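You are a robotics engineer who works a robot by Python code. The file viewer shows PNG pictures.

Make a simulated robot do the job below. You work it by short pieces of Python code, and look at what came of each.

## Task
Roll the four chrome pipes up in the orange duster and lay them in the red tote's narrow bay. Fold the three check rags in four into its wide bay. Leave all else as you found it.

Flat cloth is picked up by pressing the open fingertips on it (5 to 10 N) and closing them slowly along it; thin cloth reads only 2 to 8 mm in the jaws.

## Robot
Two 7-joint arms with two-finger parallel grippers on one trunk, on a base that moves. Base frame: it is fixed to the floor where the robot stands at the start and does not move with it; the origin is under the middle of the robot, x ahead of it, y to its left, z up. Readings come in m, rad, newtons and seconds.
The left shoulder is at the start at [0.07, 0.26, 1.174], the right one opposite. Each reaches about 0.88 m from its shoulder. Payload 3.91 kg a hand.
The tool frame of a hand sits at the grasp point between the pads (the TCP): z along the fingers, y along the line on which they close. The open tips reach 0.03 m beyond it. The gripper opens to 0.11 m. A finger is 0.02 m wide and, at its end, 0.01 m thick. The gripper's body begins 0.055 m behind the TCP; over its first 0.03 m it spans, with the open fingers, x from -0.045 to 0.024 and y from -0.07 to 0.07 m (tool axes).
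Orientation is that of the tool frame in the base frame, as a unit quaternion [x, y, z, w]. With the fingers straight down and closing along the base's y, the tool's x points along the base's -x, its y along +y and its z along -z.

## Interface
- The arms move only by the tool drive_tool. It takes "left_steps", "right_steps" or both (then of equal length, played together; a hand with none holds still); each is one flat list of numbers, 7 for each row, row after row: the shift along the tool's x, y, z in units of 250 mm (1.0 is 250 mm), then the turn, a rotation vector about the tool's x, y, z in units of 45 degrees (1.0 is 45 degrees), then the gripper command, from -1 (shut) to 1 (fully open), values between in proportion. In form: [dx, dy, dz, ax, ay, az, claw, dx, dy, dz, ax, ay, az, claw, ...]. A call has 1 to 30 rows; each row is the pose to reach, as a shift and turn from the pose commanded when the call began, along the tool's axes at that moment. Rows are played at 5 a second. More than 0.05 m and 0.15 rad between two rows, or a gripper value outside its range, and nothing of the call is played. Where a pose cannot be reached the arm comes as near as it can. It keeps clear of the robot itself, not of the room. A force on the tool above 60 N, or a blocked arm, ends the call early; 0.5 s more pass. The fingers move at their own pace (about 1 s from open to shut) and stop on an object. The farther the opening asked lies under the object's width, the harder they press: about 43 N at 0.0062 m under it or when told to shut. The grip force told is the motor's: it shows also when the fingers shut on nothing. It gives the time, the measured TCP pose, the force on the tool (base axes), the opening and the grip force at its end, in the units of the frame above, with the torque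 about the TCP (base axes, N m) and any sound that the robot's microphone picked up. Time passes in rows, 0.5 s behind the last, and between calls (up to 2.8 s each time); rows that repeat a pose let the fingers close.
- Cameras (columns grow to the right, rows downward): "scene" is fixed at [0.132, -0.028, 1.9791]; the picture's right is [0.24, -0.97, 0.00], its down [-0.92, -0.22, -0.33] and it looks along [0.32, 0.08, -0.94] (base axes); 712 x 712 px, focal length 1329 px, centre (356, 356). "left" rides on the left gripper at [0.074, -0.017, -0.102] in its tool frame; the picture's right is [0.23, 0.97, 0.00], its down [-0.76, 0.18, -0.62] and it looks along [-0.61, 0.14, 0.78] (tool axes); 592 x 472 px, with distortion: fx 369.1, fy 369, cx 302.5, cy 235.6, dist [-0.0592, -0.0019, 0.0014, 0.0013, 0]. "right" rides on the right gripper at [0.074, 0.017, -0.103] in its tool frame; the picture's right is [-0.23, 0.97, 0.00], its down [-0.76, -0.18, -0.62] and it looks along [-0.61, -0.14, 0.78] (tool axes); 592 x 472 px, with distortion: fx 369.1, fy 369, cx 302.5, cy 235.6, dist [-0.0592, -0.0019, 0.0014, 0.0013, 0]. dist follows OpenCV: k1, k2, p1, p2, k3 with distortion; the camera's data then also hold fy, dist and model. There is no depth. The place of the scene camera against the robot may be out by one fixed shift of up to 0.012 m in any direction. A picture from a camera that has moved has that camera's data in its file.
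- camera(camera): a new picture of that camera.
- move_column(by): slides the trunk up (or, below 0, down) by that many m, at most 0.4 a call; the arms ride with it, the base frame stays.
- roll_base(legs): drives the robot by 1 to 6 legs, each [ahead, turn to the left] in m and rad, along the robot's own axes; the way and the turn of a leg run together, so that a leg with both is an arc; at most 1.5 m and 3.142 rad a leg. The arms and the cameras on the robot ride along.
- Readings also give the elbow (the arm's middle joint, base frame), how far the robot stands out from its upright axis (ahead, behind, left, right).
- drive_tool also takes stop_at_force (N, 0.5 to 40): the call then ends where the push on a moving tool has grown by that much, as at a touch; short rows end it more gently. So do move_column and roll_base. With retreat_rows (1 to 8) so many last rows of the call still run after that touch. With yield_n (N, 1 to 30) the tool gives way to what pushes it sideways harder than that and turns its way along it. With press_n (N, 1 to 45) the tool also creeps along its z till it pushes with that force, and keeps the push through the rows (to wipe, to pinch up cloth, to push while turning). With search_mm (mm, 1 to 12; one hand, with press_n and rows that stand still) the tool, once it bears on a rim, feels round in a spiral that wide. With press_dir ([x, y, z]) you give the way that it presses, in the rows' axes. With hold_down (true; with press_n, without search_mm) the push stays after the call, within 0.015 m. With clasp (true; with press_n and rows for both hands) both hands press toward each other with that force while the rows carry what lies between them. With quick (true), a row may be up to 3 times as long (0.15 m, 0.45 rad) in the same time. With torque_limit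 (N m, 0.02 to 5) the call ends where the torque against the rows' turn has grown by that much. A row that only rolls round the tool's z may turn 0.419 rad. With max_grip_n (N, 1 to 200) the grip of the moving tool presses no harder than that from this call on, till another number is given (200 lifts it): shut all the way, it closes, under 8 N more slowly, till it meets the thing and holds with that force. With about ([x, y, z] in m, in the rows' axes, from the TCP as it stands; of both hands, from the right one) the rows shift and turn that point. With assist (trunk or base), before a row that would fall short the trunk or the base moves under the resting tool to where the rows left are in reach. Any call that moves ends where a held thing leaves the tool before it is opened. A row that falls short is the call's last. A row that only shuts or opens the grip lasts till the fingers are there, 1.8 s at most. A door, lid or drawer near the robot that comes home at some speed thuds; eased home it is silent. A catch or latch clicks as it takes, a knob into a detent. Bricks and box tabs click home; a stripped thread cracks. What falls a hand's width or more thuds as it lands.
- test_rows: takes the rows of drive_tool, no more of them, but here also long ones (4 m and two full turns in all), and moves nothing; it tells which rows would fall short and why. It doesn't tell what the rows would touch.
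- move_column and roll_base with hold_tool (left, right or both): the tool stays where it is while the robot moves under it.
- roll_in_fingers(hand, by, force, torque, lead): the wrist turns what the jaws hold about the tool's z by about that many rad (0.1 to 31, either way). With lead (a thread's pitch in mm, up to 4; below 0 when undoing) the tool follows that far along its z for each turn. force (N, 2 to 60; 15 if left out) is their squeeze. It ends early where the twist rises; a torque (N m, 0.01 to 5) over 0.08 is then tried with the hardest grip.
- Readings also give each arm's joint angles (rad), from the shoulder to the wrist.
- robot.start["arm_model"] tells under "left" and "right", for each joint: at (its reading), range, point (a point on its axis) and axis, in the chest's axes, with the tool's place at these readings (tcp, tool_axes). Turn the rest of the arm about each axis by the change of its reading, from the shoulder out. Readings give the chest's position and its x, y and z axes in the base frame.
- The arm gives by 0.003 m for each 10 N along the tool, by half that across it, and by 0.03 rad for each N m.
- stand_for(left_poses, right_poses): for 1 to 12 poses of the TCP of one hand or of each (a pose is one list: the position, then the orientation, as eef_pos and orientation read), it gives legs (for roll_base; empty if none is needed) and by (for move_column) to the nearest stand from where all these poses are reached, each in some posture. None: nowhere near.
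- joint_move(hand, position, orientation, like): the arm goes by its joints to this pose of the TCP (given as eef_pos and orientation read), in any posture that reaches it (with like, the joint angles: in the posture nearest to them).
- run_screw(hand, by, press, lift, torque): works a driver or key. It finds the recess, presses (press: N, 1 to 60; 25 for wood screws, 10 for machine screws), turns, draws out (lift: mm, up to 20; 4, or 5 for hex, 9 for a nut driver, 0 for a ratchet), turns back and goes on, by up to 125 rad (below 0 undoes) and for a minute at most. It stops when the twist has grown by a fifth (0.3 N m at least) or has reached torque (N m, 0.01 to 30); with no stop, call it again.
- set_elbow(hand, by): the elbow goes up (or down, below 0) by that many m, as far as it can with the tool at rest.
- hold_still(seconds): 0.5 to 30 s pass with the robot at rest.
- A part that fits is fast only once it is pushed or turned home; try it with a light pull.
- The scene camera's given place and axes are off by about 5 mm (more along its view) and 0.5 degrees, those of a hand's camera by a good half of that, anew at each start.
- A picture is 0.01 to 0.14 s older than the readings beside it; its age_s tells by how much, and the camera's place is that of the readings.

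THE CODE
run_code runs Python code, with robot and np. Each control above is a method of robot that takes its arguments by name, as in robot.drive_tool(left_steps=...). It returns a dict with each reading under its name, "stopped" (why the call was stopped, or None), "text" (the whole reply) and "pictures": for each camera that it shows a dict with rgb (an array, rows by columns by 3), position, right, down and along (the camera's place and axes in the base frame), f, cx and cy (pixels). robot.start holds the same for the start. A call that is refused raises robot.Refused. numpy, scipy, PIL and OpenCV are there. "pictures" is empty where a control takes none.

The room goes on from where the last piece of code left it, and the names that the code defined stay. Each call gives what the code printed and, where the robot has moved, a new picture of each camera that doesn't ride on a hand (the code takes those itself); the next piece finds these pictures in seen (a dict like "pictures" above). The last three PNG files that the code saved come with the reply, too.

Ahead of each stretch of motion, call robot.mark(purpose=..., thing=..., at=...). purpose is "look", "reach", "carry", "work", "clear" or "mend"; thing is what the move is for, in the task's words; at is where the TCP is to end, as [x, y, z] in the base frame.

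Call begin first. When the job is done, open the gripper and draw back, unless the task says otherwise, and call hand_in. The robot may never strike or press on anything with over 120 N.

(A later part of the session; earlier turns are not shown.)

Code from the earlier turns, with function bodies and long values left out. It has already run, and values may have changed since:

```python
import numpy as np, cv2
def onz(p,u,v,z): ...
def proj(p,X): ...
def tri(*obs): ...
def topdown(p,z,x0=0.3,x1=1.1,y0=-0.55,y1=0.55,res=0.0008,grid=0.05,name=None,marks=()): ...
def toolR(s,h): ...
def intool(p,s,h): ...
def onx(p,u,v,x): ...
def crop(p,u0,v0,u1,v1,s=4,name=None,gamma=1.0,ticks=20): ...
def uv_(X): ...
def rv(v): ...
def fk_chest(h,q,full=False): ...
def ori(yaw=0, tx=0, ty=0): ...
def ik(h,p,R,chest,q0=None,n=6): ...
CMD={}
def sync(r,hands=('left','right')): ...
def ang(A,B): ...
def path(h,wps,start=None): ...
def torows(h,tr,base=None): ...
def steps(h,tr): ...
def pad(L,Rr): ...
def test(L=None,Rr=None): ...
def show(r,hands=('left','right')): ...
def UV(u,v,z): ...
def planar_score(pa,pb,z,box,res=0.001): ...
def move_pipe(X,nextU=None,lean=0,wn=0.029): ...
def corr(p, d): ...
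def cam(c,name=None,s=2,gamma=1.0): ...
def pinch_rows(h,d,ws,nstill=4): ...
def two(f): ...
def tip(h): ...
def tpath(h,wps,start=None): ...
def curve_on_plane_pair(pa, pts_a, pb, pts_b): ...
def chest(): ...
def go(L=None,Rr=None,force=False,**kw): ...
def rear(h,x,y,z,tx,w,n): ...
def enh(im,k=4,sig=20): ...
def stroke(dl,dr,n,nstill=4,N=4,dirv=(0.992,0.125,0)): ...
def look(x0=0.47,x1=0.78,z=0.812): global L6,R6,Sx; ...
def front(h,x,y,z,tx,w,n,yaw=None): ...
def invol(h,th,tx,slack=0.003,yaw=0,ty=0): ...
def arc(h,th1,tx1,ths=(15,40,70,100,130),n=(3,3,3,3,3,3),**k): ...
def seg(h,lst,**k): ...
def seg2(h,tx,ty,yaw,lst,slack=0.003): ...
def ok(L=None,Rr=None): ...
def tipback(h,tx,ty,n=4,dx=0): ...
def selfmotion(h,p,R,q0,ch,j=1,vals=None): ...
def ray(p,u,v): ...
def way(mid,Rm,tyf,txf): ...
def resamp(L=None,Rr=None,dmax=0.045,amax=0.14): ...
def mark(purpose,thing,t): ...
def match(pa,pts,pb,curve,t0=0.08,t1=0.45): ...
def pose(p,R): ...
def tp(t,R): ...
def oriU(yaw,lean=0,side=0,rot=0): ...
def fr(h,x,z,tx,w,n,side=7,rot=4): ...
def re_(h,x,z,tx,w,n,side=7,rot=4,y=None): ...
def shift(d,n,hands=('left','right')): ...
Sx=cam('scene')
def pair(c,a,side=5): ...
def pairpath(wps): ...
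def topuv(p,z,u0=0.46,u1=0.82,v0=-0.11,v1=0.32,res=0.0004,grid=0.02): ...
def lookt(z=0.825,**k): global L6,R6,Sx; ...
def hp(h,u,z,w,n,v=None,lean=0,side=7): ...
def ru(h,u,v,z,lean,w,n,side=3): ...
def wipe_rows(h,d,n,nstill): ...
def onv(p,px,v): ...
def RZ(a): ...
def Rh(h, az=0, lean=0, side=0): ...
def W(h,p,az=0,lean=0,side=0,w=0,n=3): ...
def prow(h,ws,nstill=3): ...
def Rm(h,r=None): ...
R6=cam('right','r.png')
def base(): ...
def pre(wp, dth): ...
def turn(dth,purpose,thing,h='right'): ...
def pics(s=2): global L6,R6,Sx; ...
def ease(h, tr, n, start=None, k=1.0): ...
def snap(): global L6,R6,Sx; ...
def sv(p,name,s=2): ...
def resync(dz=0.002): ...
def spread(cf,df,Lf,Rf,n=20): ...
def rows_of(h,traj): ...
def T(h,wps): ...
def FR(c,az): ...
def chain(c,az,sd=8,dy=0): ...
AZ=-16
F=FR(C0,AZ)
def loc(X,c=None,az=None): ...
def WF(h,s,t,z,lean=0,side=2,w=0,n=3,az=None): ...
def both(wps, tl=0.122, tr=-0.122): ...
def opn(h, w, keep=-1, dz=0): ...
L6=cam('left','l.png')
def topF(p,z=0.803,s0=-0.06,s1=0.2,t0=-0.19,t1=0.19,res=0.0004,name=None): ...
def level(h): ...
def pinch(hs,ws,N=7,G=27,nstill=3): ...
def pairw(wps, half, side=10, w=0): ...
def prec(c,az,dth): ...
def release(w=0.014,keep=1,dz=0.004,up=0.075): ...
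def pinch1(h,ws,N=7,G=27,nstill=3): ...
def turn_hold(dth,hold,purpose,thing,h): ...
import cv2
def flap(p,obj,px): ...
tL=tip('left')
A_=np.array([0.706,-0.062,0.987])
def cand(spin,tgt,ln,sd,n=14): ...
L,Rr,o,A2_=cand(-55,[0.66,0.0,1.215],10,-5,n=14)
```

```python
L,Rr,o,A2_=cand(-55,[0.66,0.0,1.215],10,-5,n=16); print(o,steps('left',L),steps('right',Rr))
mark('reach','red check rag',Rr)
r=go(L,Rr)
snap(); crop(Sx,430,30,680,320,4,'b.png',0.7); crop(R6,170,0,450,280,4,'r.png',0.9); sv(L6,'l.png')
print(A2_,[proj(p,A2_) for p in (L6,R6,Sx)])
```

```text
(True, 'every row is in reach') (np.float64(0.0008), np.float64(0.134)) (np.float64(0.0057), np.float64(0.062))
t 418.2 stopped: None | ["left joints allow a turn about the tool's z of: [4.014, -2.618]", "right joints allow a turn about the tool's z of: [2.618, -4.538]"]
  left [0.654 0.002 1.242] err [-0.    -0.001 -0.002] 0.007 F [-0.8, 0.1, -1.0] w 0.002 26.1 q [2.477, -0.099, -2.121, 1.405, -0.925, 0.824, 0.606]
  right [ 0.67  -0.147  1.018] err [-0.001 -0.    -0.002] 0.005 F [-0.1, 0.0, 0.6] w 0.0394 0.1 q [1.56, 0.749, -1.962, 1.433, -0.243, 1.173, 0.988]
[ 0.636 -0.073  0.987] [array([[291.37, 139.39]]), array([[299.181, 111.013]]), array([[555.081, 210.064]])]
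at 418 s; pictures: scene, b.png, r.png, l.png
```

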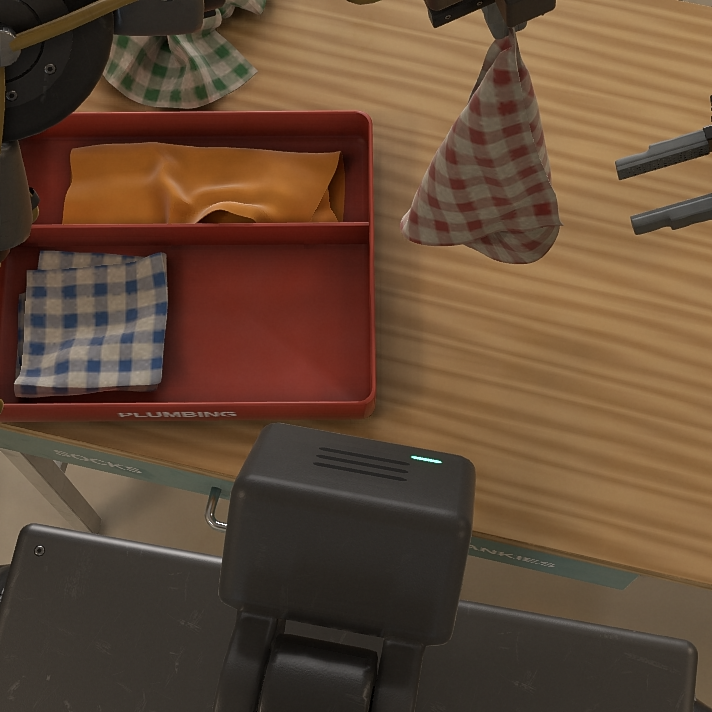

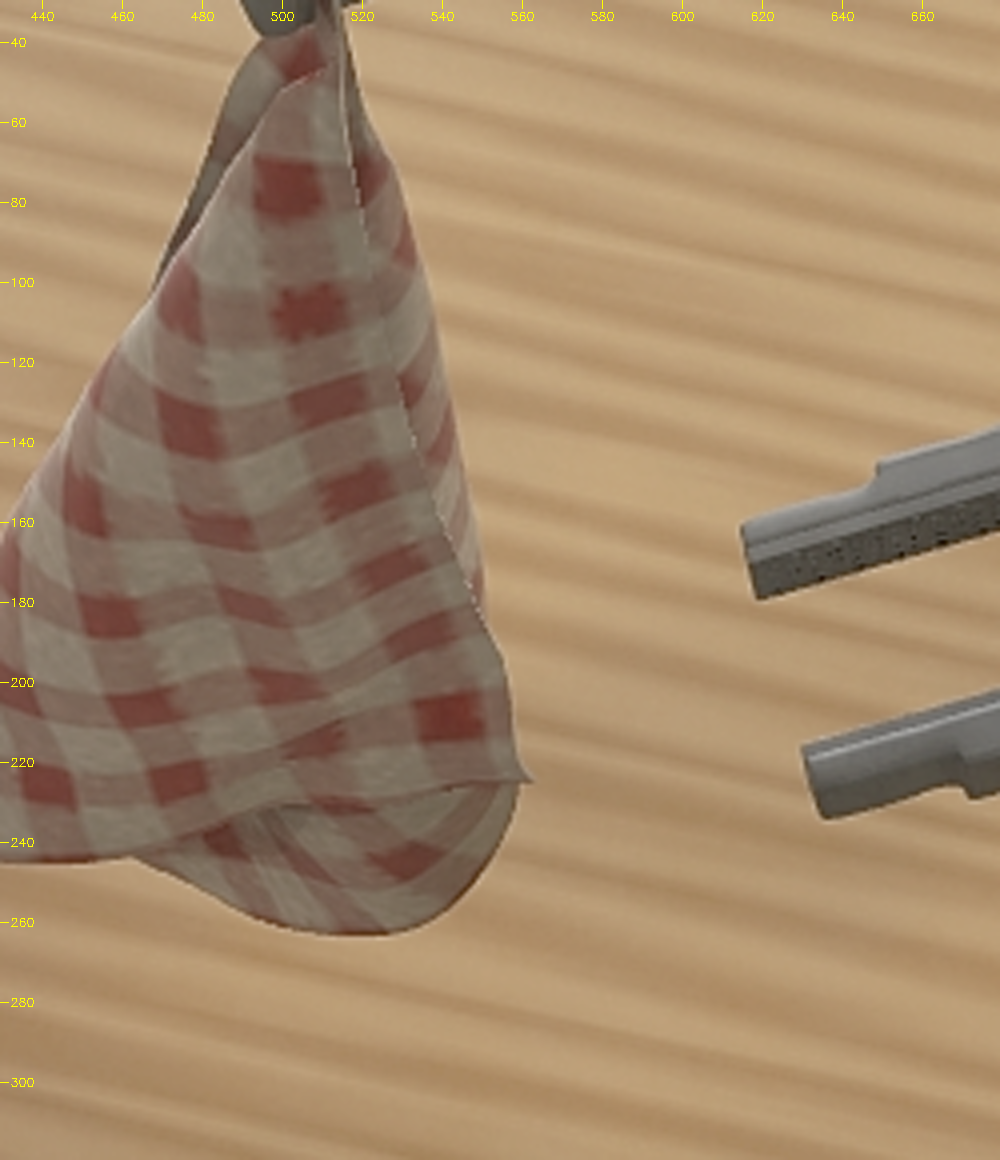

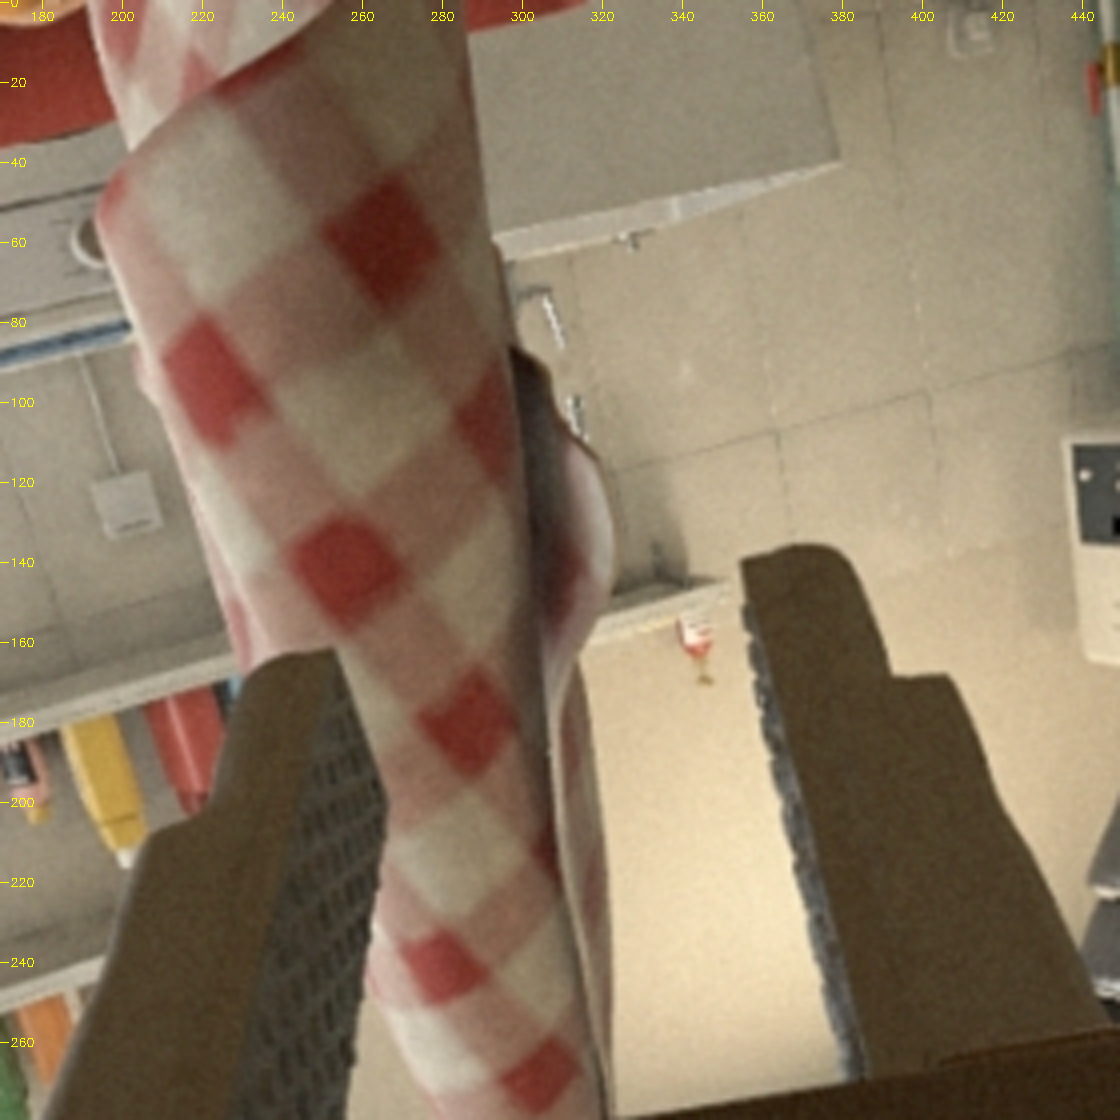

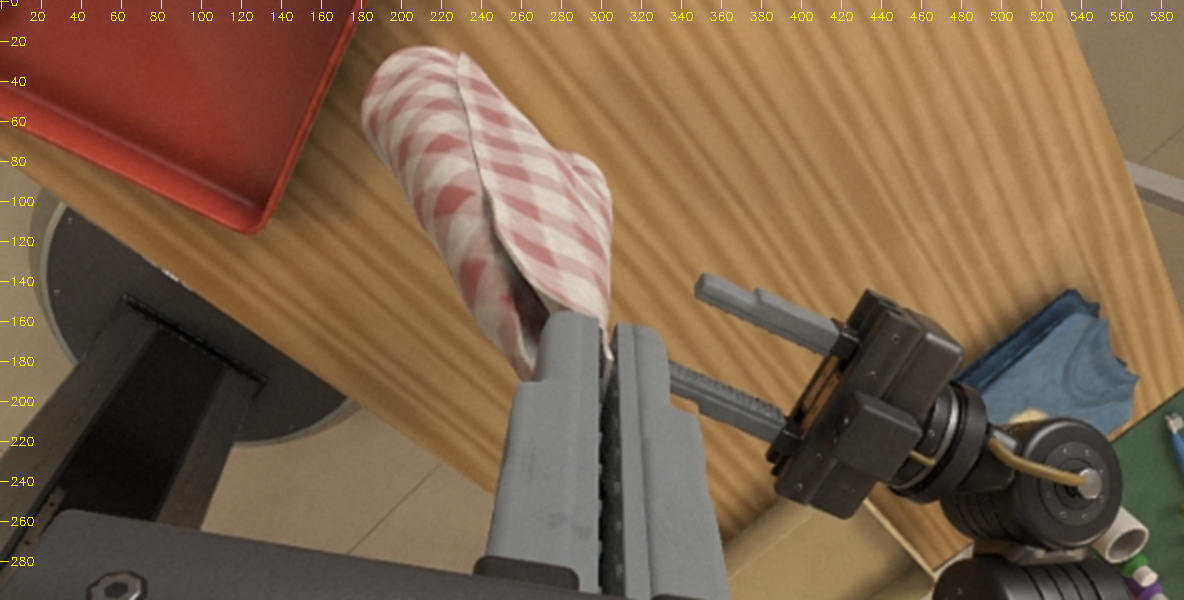

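```python
f=CMD['right'][1][:,2]; fh=np.array([f[0],f[1],0]); fh/=np.linalg.norm(fh); nh=np.array([fh[1],-fh[0],0])  # nh: to the far side
A_,e=tri((R6,319,114),(Sx,563,225)); print(A_,e,fh,nh)
def rel(X): return np.array([(X-A_)@fh,(X-A_)@nh,X[2]-A_[2]])
for nm,a,b in [('sq',(R6,309,147),(Sx,542,209)),('edge',(R6,310,168),(Sx,555,194)),('lobe',(R6,194,53),(L6,292,77)),('lobe2',(R6,194,53),(Sx,556,235)),('lobesq',(R6,266,60),(Sx,530,245))]:
    X,e=tri(a,b); print(nm,rel(X),e)
print('tip',rel(tip('right')))
S8=Sx;R8=R6; snap(); crop(Sx,430,30,680,320,4,'b.png',0.7); crop(R6,170,0,450,280,4,'r.png',0.9)
```

```text
[ 0.626 -0.081  0.989] [0.0028, 0.0028] [-0.423  0.906  0.   ] [0.906 0.423 0.   ]
sq [0.017 0.01  0.018] [0.0031, 0.0031]
edge [0.007 0.013 0.029] [0.0006, 0.0006]
lobe [ 0.016  0.063 -0.044] [0.0006, 0.0006]
lobe2 [-0.011  0.033 -0.048] [0.0219, 0.0219]
lobesq [ 0.021  0.014 -0.036] [0.0128, 0.0128]
tip [-0.05   0.012  0.023]
at 418 s; pictures: b.png, r.png
```

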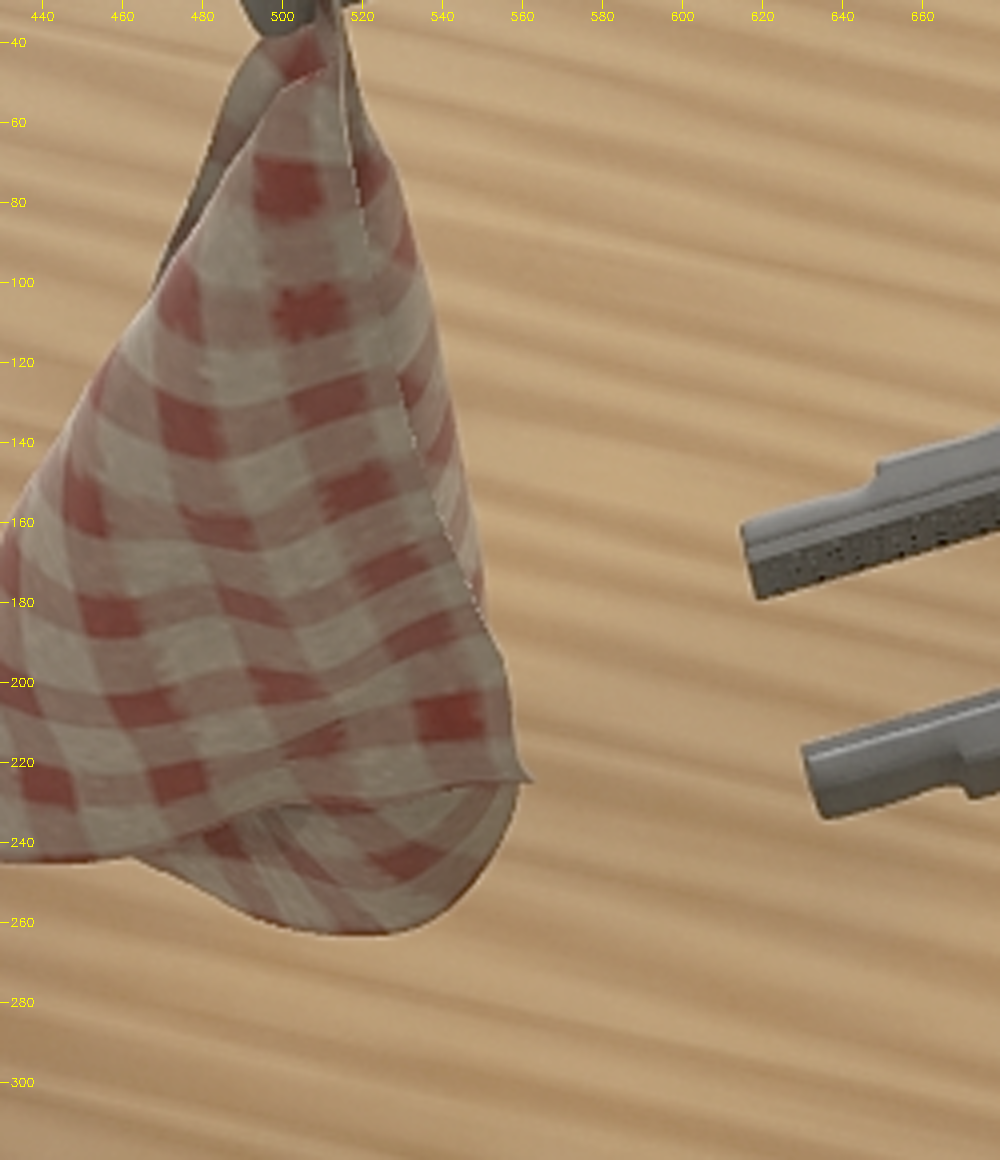

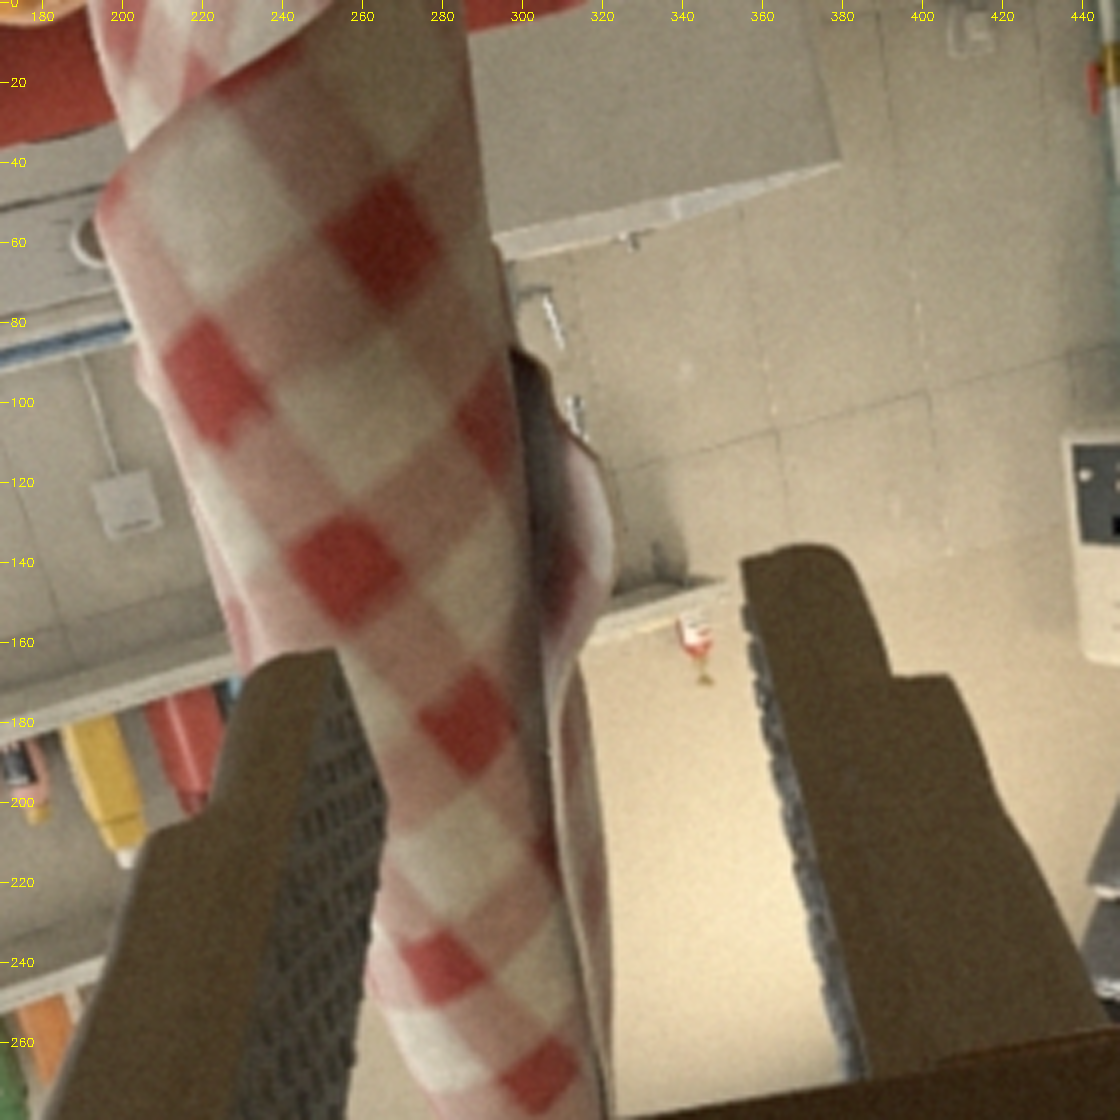

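```python
g=A_+0.023*fh+0.002*nh+[0,0,0.008]; R0=CMD['right'][1]
Rr=tpath('right',[(g-0.035*f,R0,0.03,2),(g,R0,0.028,3),(g,R0,0,1),(g,R0,0,1)])
mark('reach','red check rag',Rr)
r=go(None,Rr,max_grip_n=27)
snap(); crop(Sx,430,30,680,320,4,'b.png',0.7); crop(R6,170,0,450,280,4,'r.png',0.9)
```

```text
t 421.6 stopped: None | ["right joints allow a turn about the tool's z of: [2.443, -4.363]"]
  right [ 0.63  -0.085  1.003] err [ 0.     0.    -0.002] 0.007 F [0.0, -0.2, 0.8] w 0.0016 26.7 q [1.513, 0.707, -1.939, 1.599, -0.183, 0.962, 1.042]
at 422 s; pictures: scene, b.png, r.png
```

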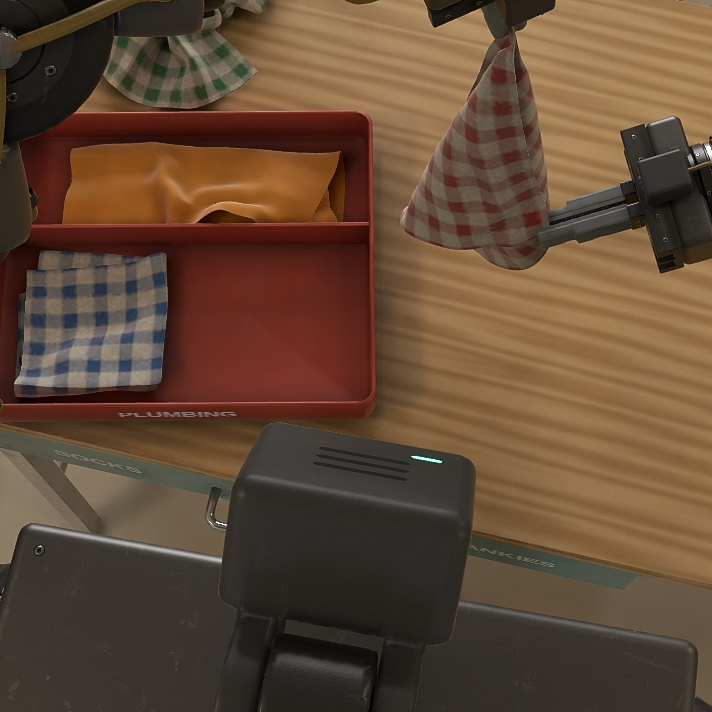

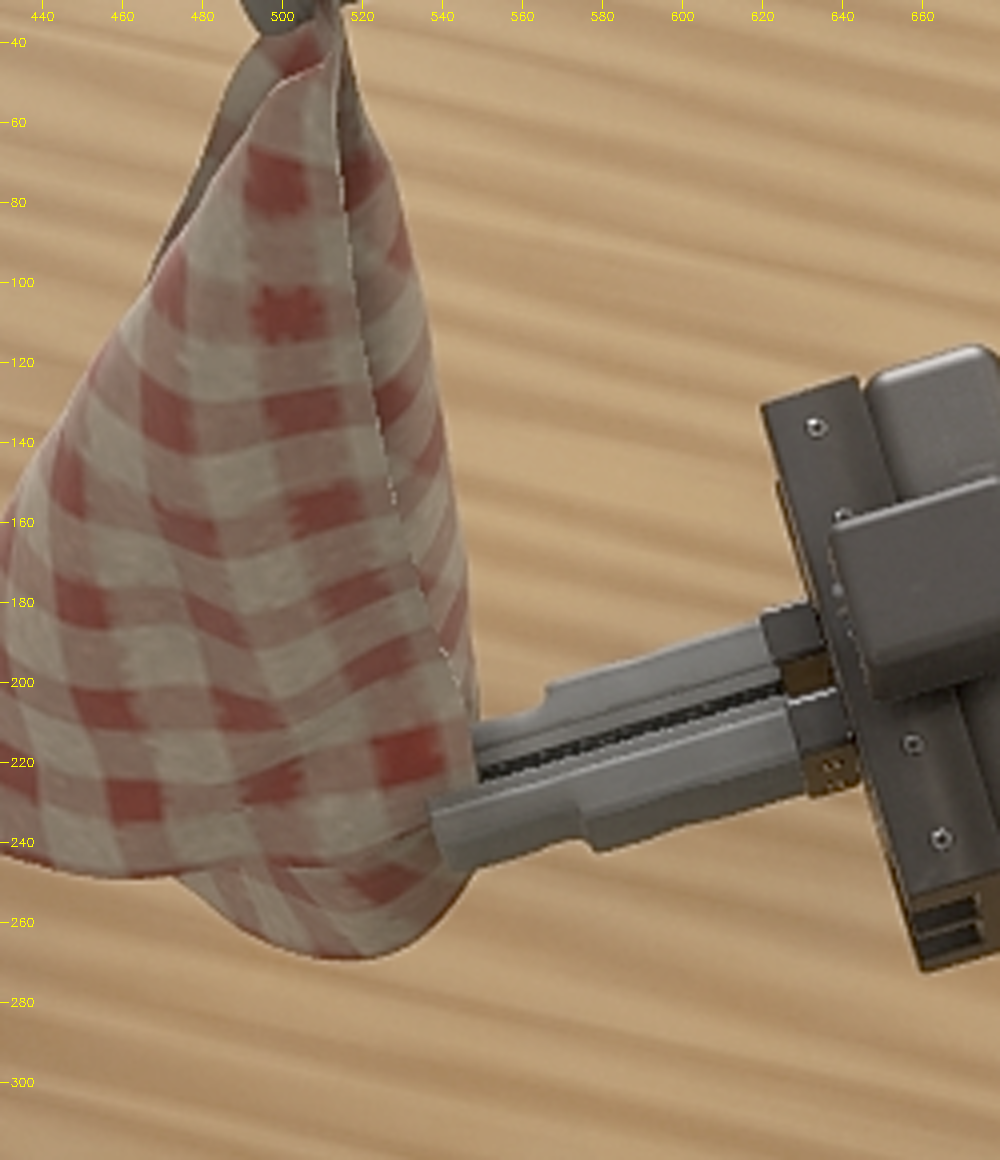

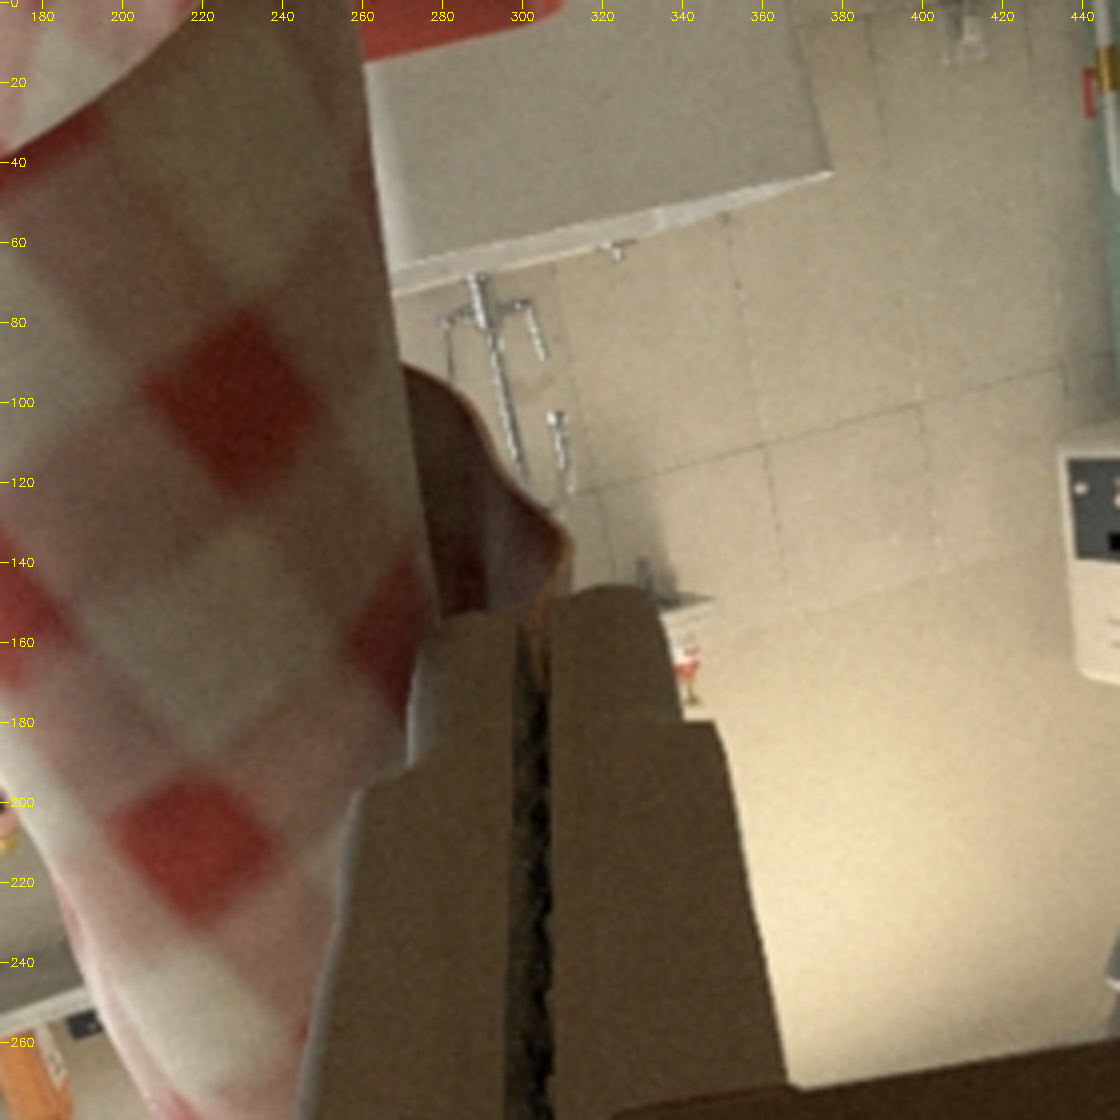

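```python
print(np.linalg.norm(tip('left')-tip('right')))
L,Rr=spread(F(-0.012,0,1.098),F(0,0.241,-0.006)-F(0,0,0),Rh('left',AZ,4,2),Rh('right',AZ,4,2),n=20)
print(ok(L,Rr),steps('left',L),steps('right',Rr))
mark('work','red check rag',L)
r=go(L,Rr)
snap(); sv(L6,'l.png'); sv(R6,'r.png'); crop(Sx,400,140,712,470,3,'b.png',0.7)
```

```text
0.229618435514942
(True, 'every row is in reach') (np.float64(0.0123), np.float64(0.058)) (np.float64(0.0182), np.float64(0.122))
t 426.3 stopped: None | ["left joints allow a turn about the tool's z of: [4.712, -1.571]", "right joints allow a turn about the tool's z of: [0.873, -5.061]"]
  left [0.6   0.02  1.123] err [-0.    -0.    -0.002] 0.006 F [-0.8, 0.0, -0.6] w 0.002 26.1 q [2.257, -0.002, -1.976, 1.726, -1.009, 0.55, 1.428]
  right [ 0.533 -0.212  1.129] err [-0.     0.001 -0.002] 0.007 F [0.0, 0.0, -0.3] w 0.0016 26.9 q [2.419, 0.623, -2.025, 2.361, -1.143, 0.445, 2.035]
at 427 s; pictures: scene, l.png, r.png, b.png
```

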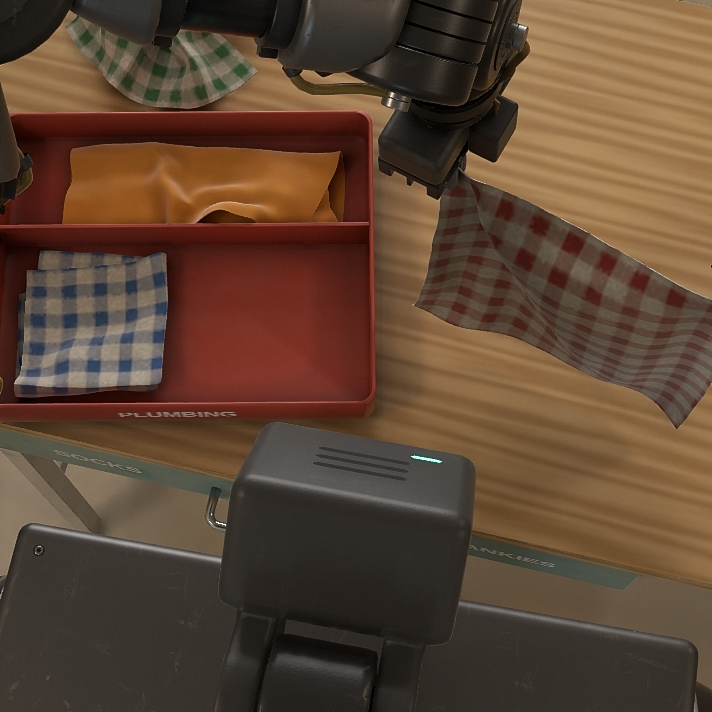

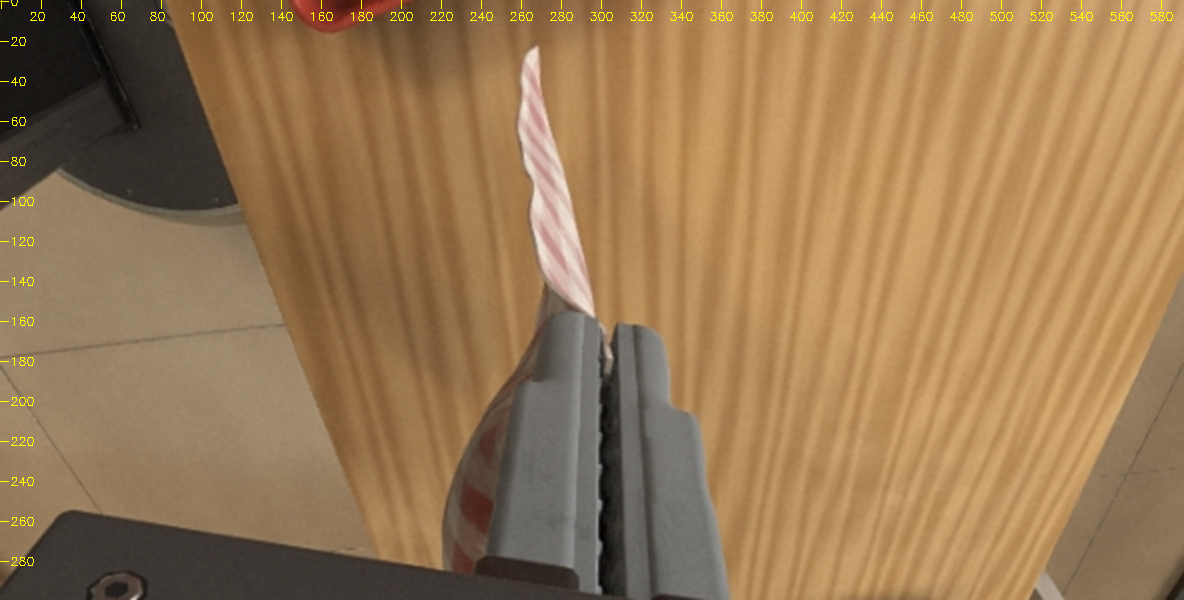

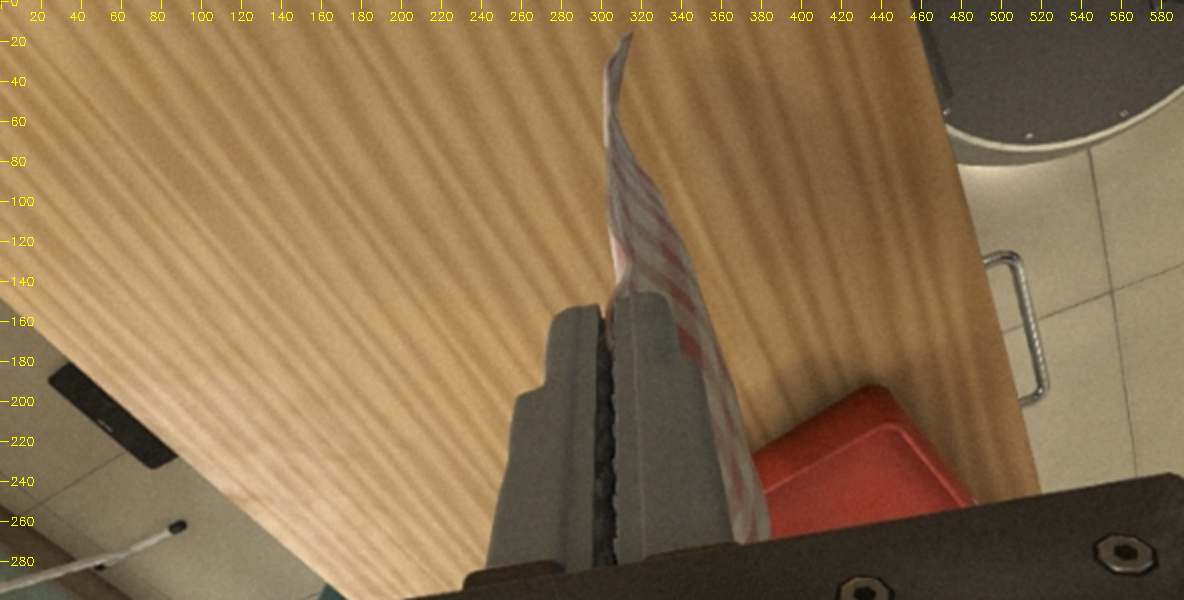

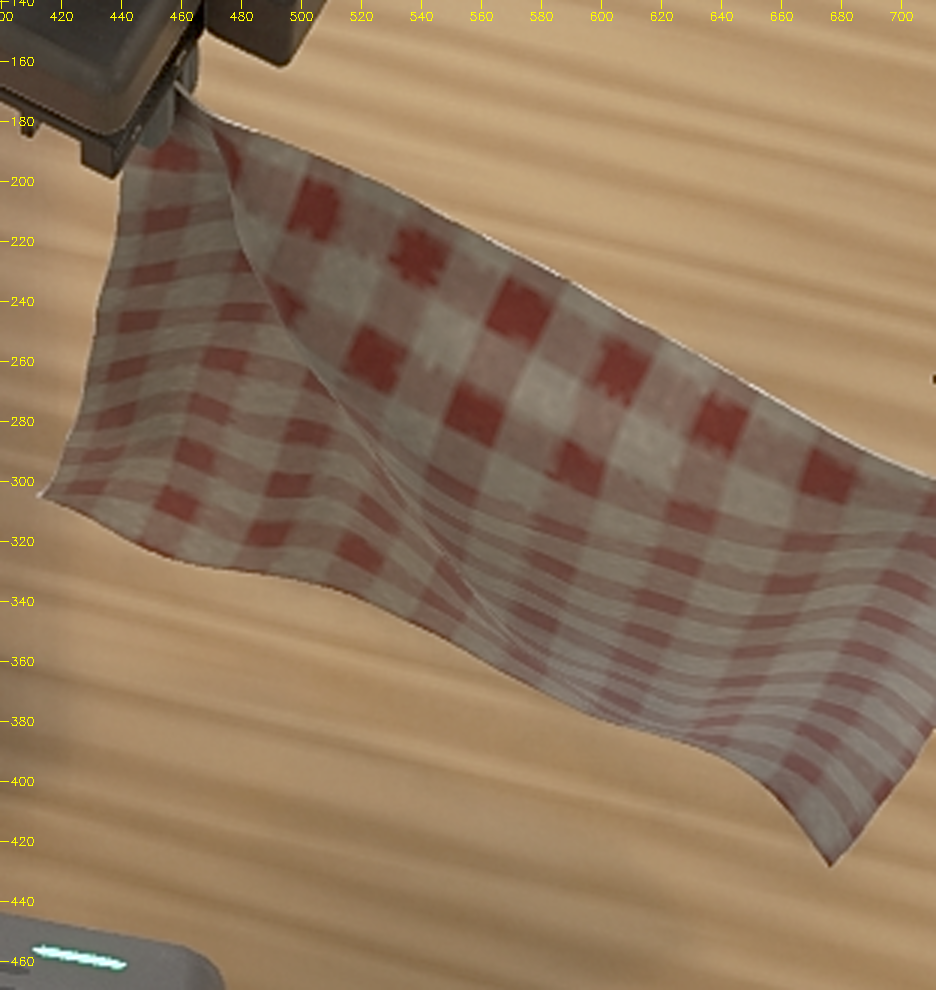

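```python
Cc=tri((L6,268,23),(Sx,412,305)); Dc=tri((R6,315.5,16),(Sx,676.5,428.5))
print(loc(Cc[0]),Cc[1],loc(Dc[0]),Dc[1]); print(loc(tip('left')),loc(tip('right')))
```

```text
[-0.03   0.127  0.835] [0.0002, 0.0002] [-0.013 -0.135  0.832] [0.003, 0.003]
[-0.012  0.121  1.095] [-0.012 -0.12   1.101]
at 427 s; pictures: none, as the robot has not moved
```

```python
L,Rr=both([(-0.002,1.06,-0.002,1.068,4,3),(0.07,1.0,0.07,1.008,6,5),(0.157,0.915,0.157,0.923,10,6)],0.1235,-0.1235)
L=ease('left',L,16,k=0.6); Rr=ease('right',Rr,16,k=0.6)
mark('work','red check rag',L)
r=go(L,Rr)
snap(); sv(L6,'l.png'); sv(R6,'r.png'); _=topF(Sx,0.801,name='a.png')
```

```text
t 430.9 stopped: None | ["left joints allow a turn about the tool's z of: [4.189, -2.618]", "right joints allow a turn about the tool's z of: [1.571, -4.538]"]
  left [ 0.76  -0.022  0.943] err [-0.001  0.    -0.002] 0.006 F [-0.9, 0.2, -0.6] w 0.002 26.0 q [1.749, -0.284, -2.201, 0.885, -0.969, 0.438, 0.962]
  right [ 0.691 -0.261  0.951] err [-0.     0.001 -0.002] 0.008 F [-0.4, -0.1, -0.3] w 0.0016 26.6 q [1.906, 0.621, -2.169, 1.829, -1.073, -0.003, 1.506]
at 431 s; pictures: scene, l.png, r.png, a.png
```

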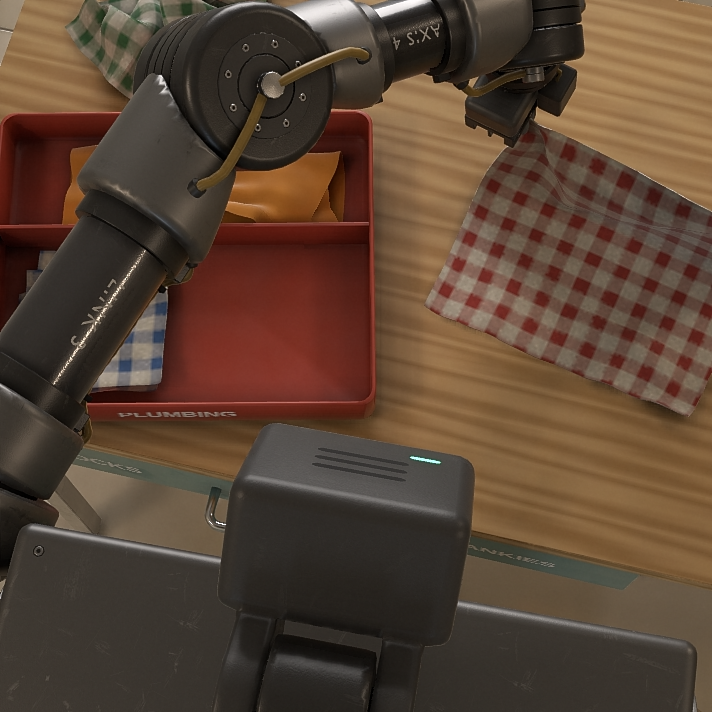

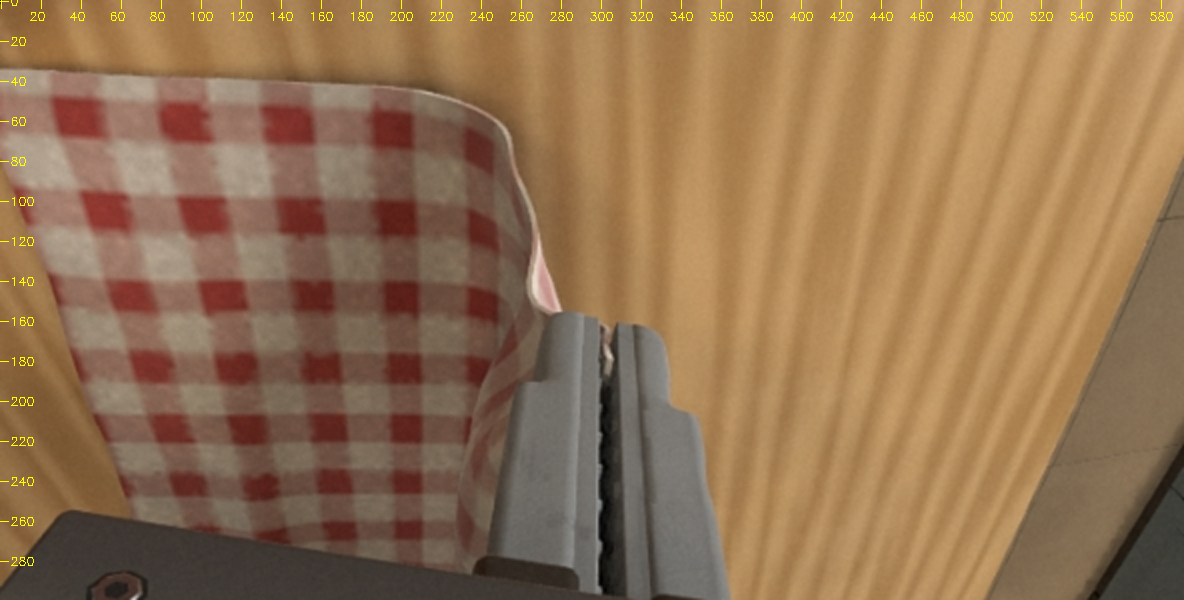

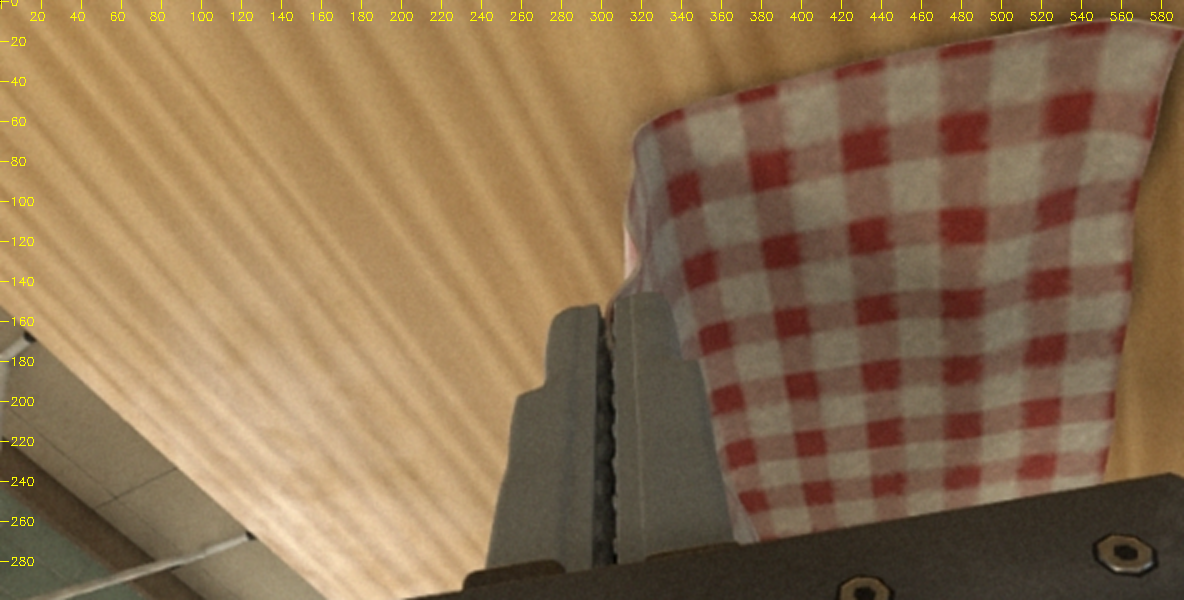

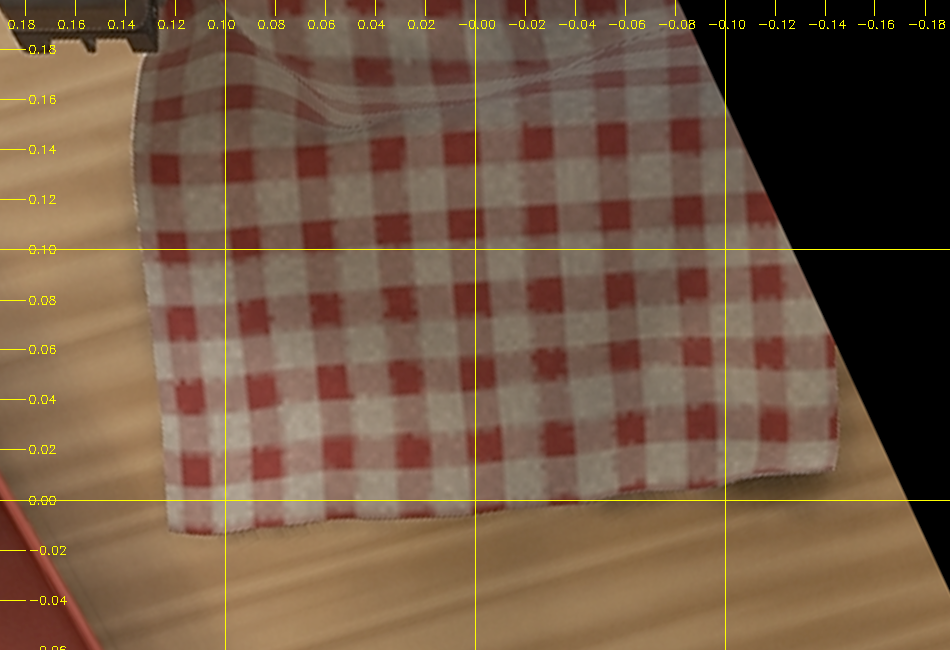

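```python
print(loc(onz(R6,591,15,0.801)),loc(onz(R6,552,235,0.801)),loc(onz(R6,430,33,0.801)),loc(onz(L6,0,34,0.801)),loc(onz(L6,12,105,0.801)),loc(onz(L6,63,245,0.801)),loc(onz(L6,190,42,0.801)))
print(loc(onz(Sx,425,305,0.801)),loc(onz(Sx,690,417,0.801)),tri((R6,591,15),(Sx,690,417)))
```

```text
[ 0.007 -0.134  0.801] [-0.001  0.031  0.801] [ 0.094 -0.138  0.801] [-0.     0.128  0.801] [-0.002  0.086  0.801] [ 0.007 -0.032  0.801] [0.103 0.139 0.801]
[-0.012  0.121  0.801] [ 0.013 -0.145  0.801] (array([ 0.551, -0.238,  0.811]), [0.004, 0.004])
at 431 s; pictures: none, as the robot has not moved
```

```python
L=tpath('left',[WF('left',0.115,0.121,0.91,12,n=3),WF('left',0.07,0.119,0.885,15,n=3),WF('left',0.033,0.117,0.85,17,n=3),WF('left',0.008,0.116,0.813,18,n=3)])
Rr=tpath('right',[WF('right',0.118,-0.124,0.917,12,n=3),WF('right',0.075,-0.125,0.89,15,n=3),WF('right',0.04,-0.126,0.853,17,n=3),WF('right',0.016,-0.126,0.813,18,n=3)])
L=ease('left',L,14,k=0.6); Rr=ease('right',Rr,14,k=0.6)
print(ok(L,Rr))
mark('work','red check rag',L)
r=go(L,Rr)
snap(); sv(L6,'l.png'); sv(R6,'r.png'); _=topF(Sx,0.803,name='a.png')
```

```text
(True, 'every row is in reach')
t 434.3 stopped: None | ["left joints allow a turn about the tool's z of: [4.538, -1.745]", "right joints allow a turn about the tool's z of: [0.873, -5.061]"]
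  left [0.611 0.013 0.84 ] err [-0.    -0.    -0.002] 0.004 F [-0.2, 0.5, 1.0] w 0.002 26.6 q [1.63, -0.051, -2.145, 1.726, -0.902, -0.332, 1.382]
  right [ 0.552 -0.224  0.839] err [ 0.     0.    -0.002] 0.003 F [-0.1, -0.2, 0.4] w 0.0016 26.4 q [1.599, 0.501, -2.21, 2.267, -1.171, -0.66, 2.059]
at 434 s; pictures: scene, l.png, r.png, a.png
```

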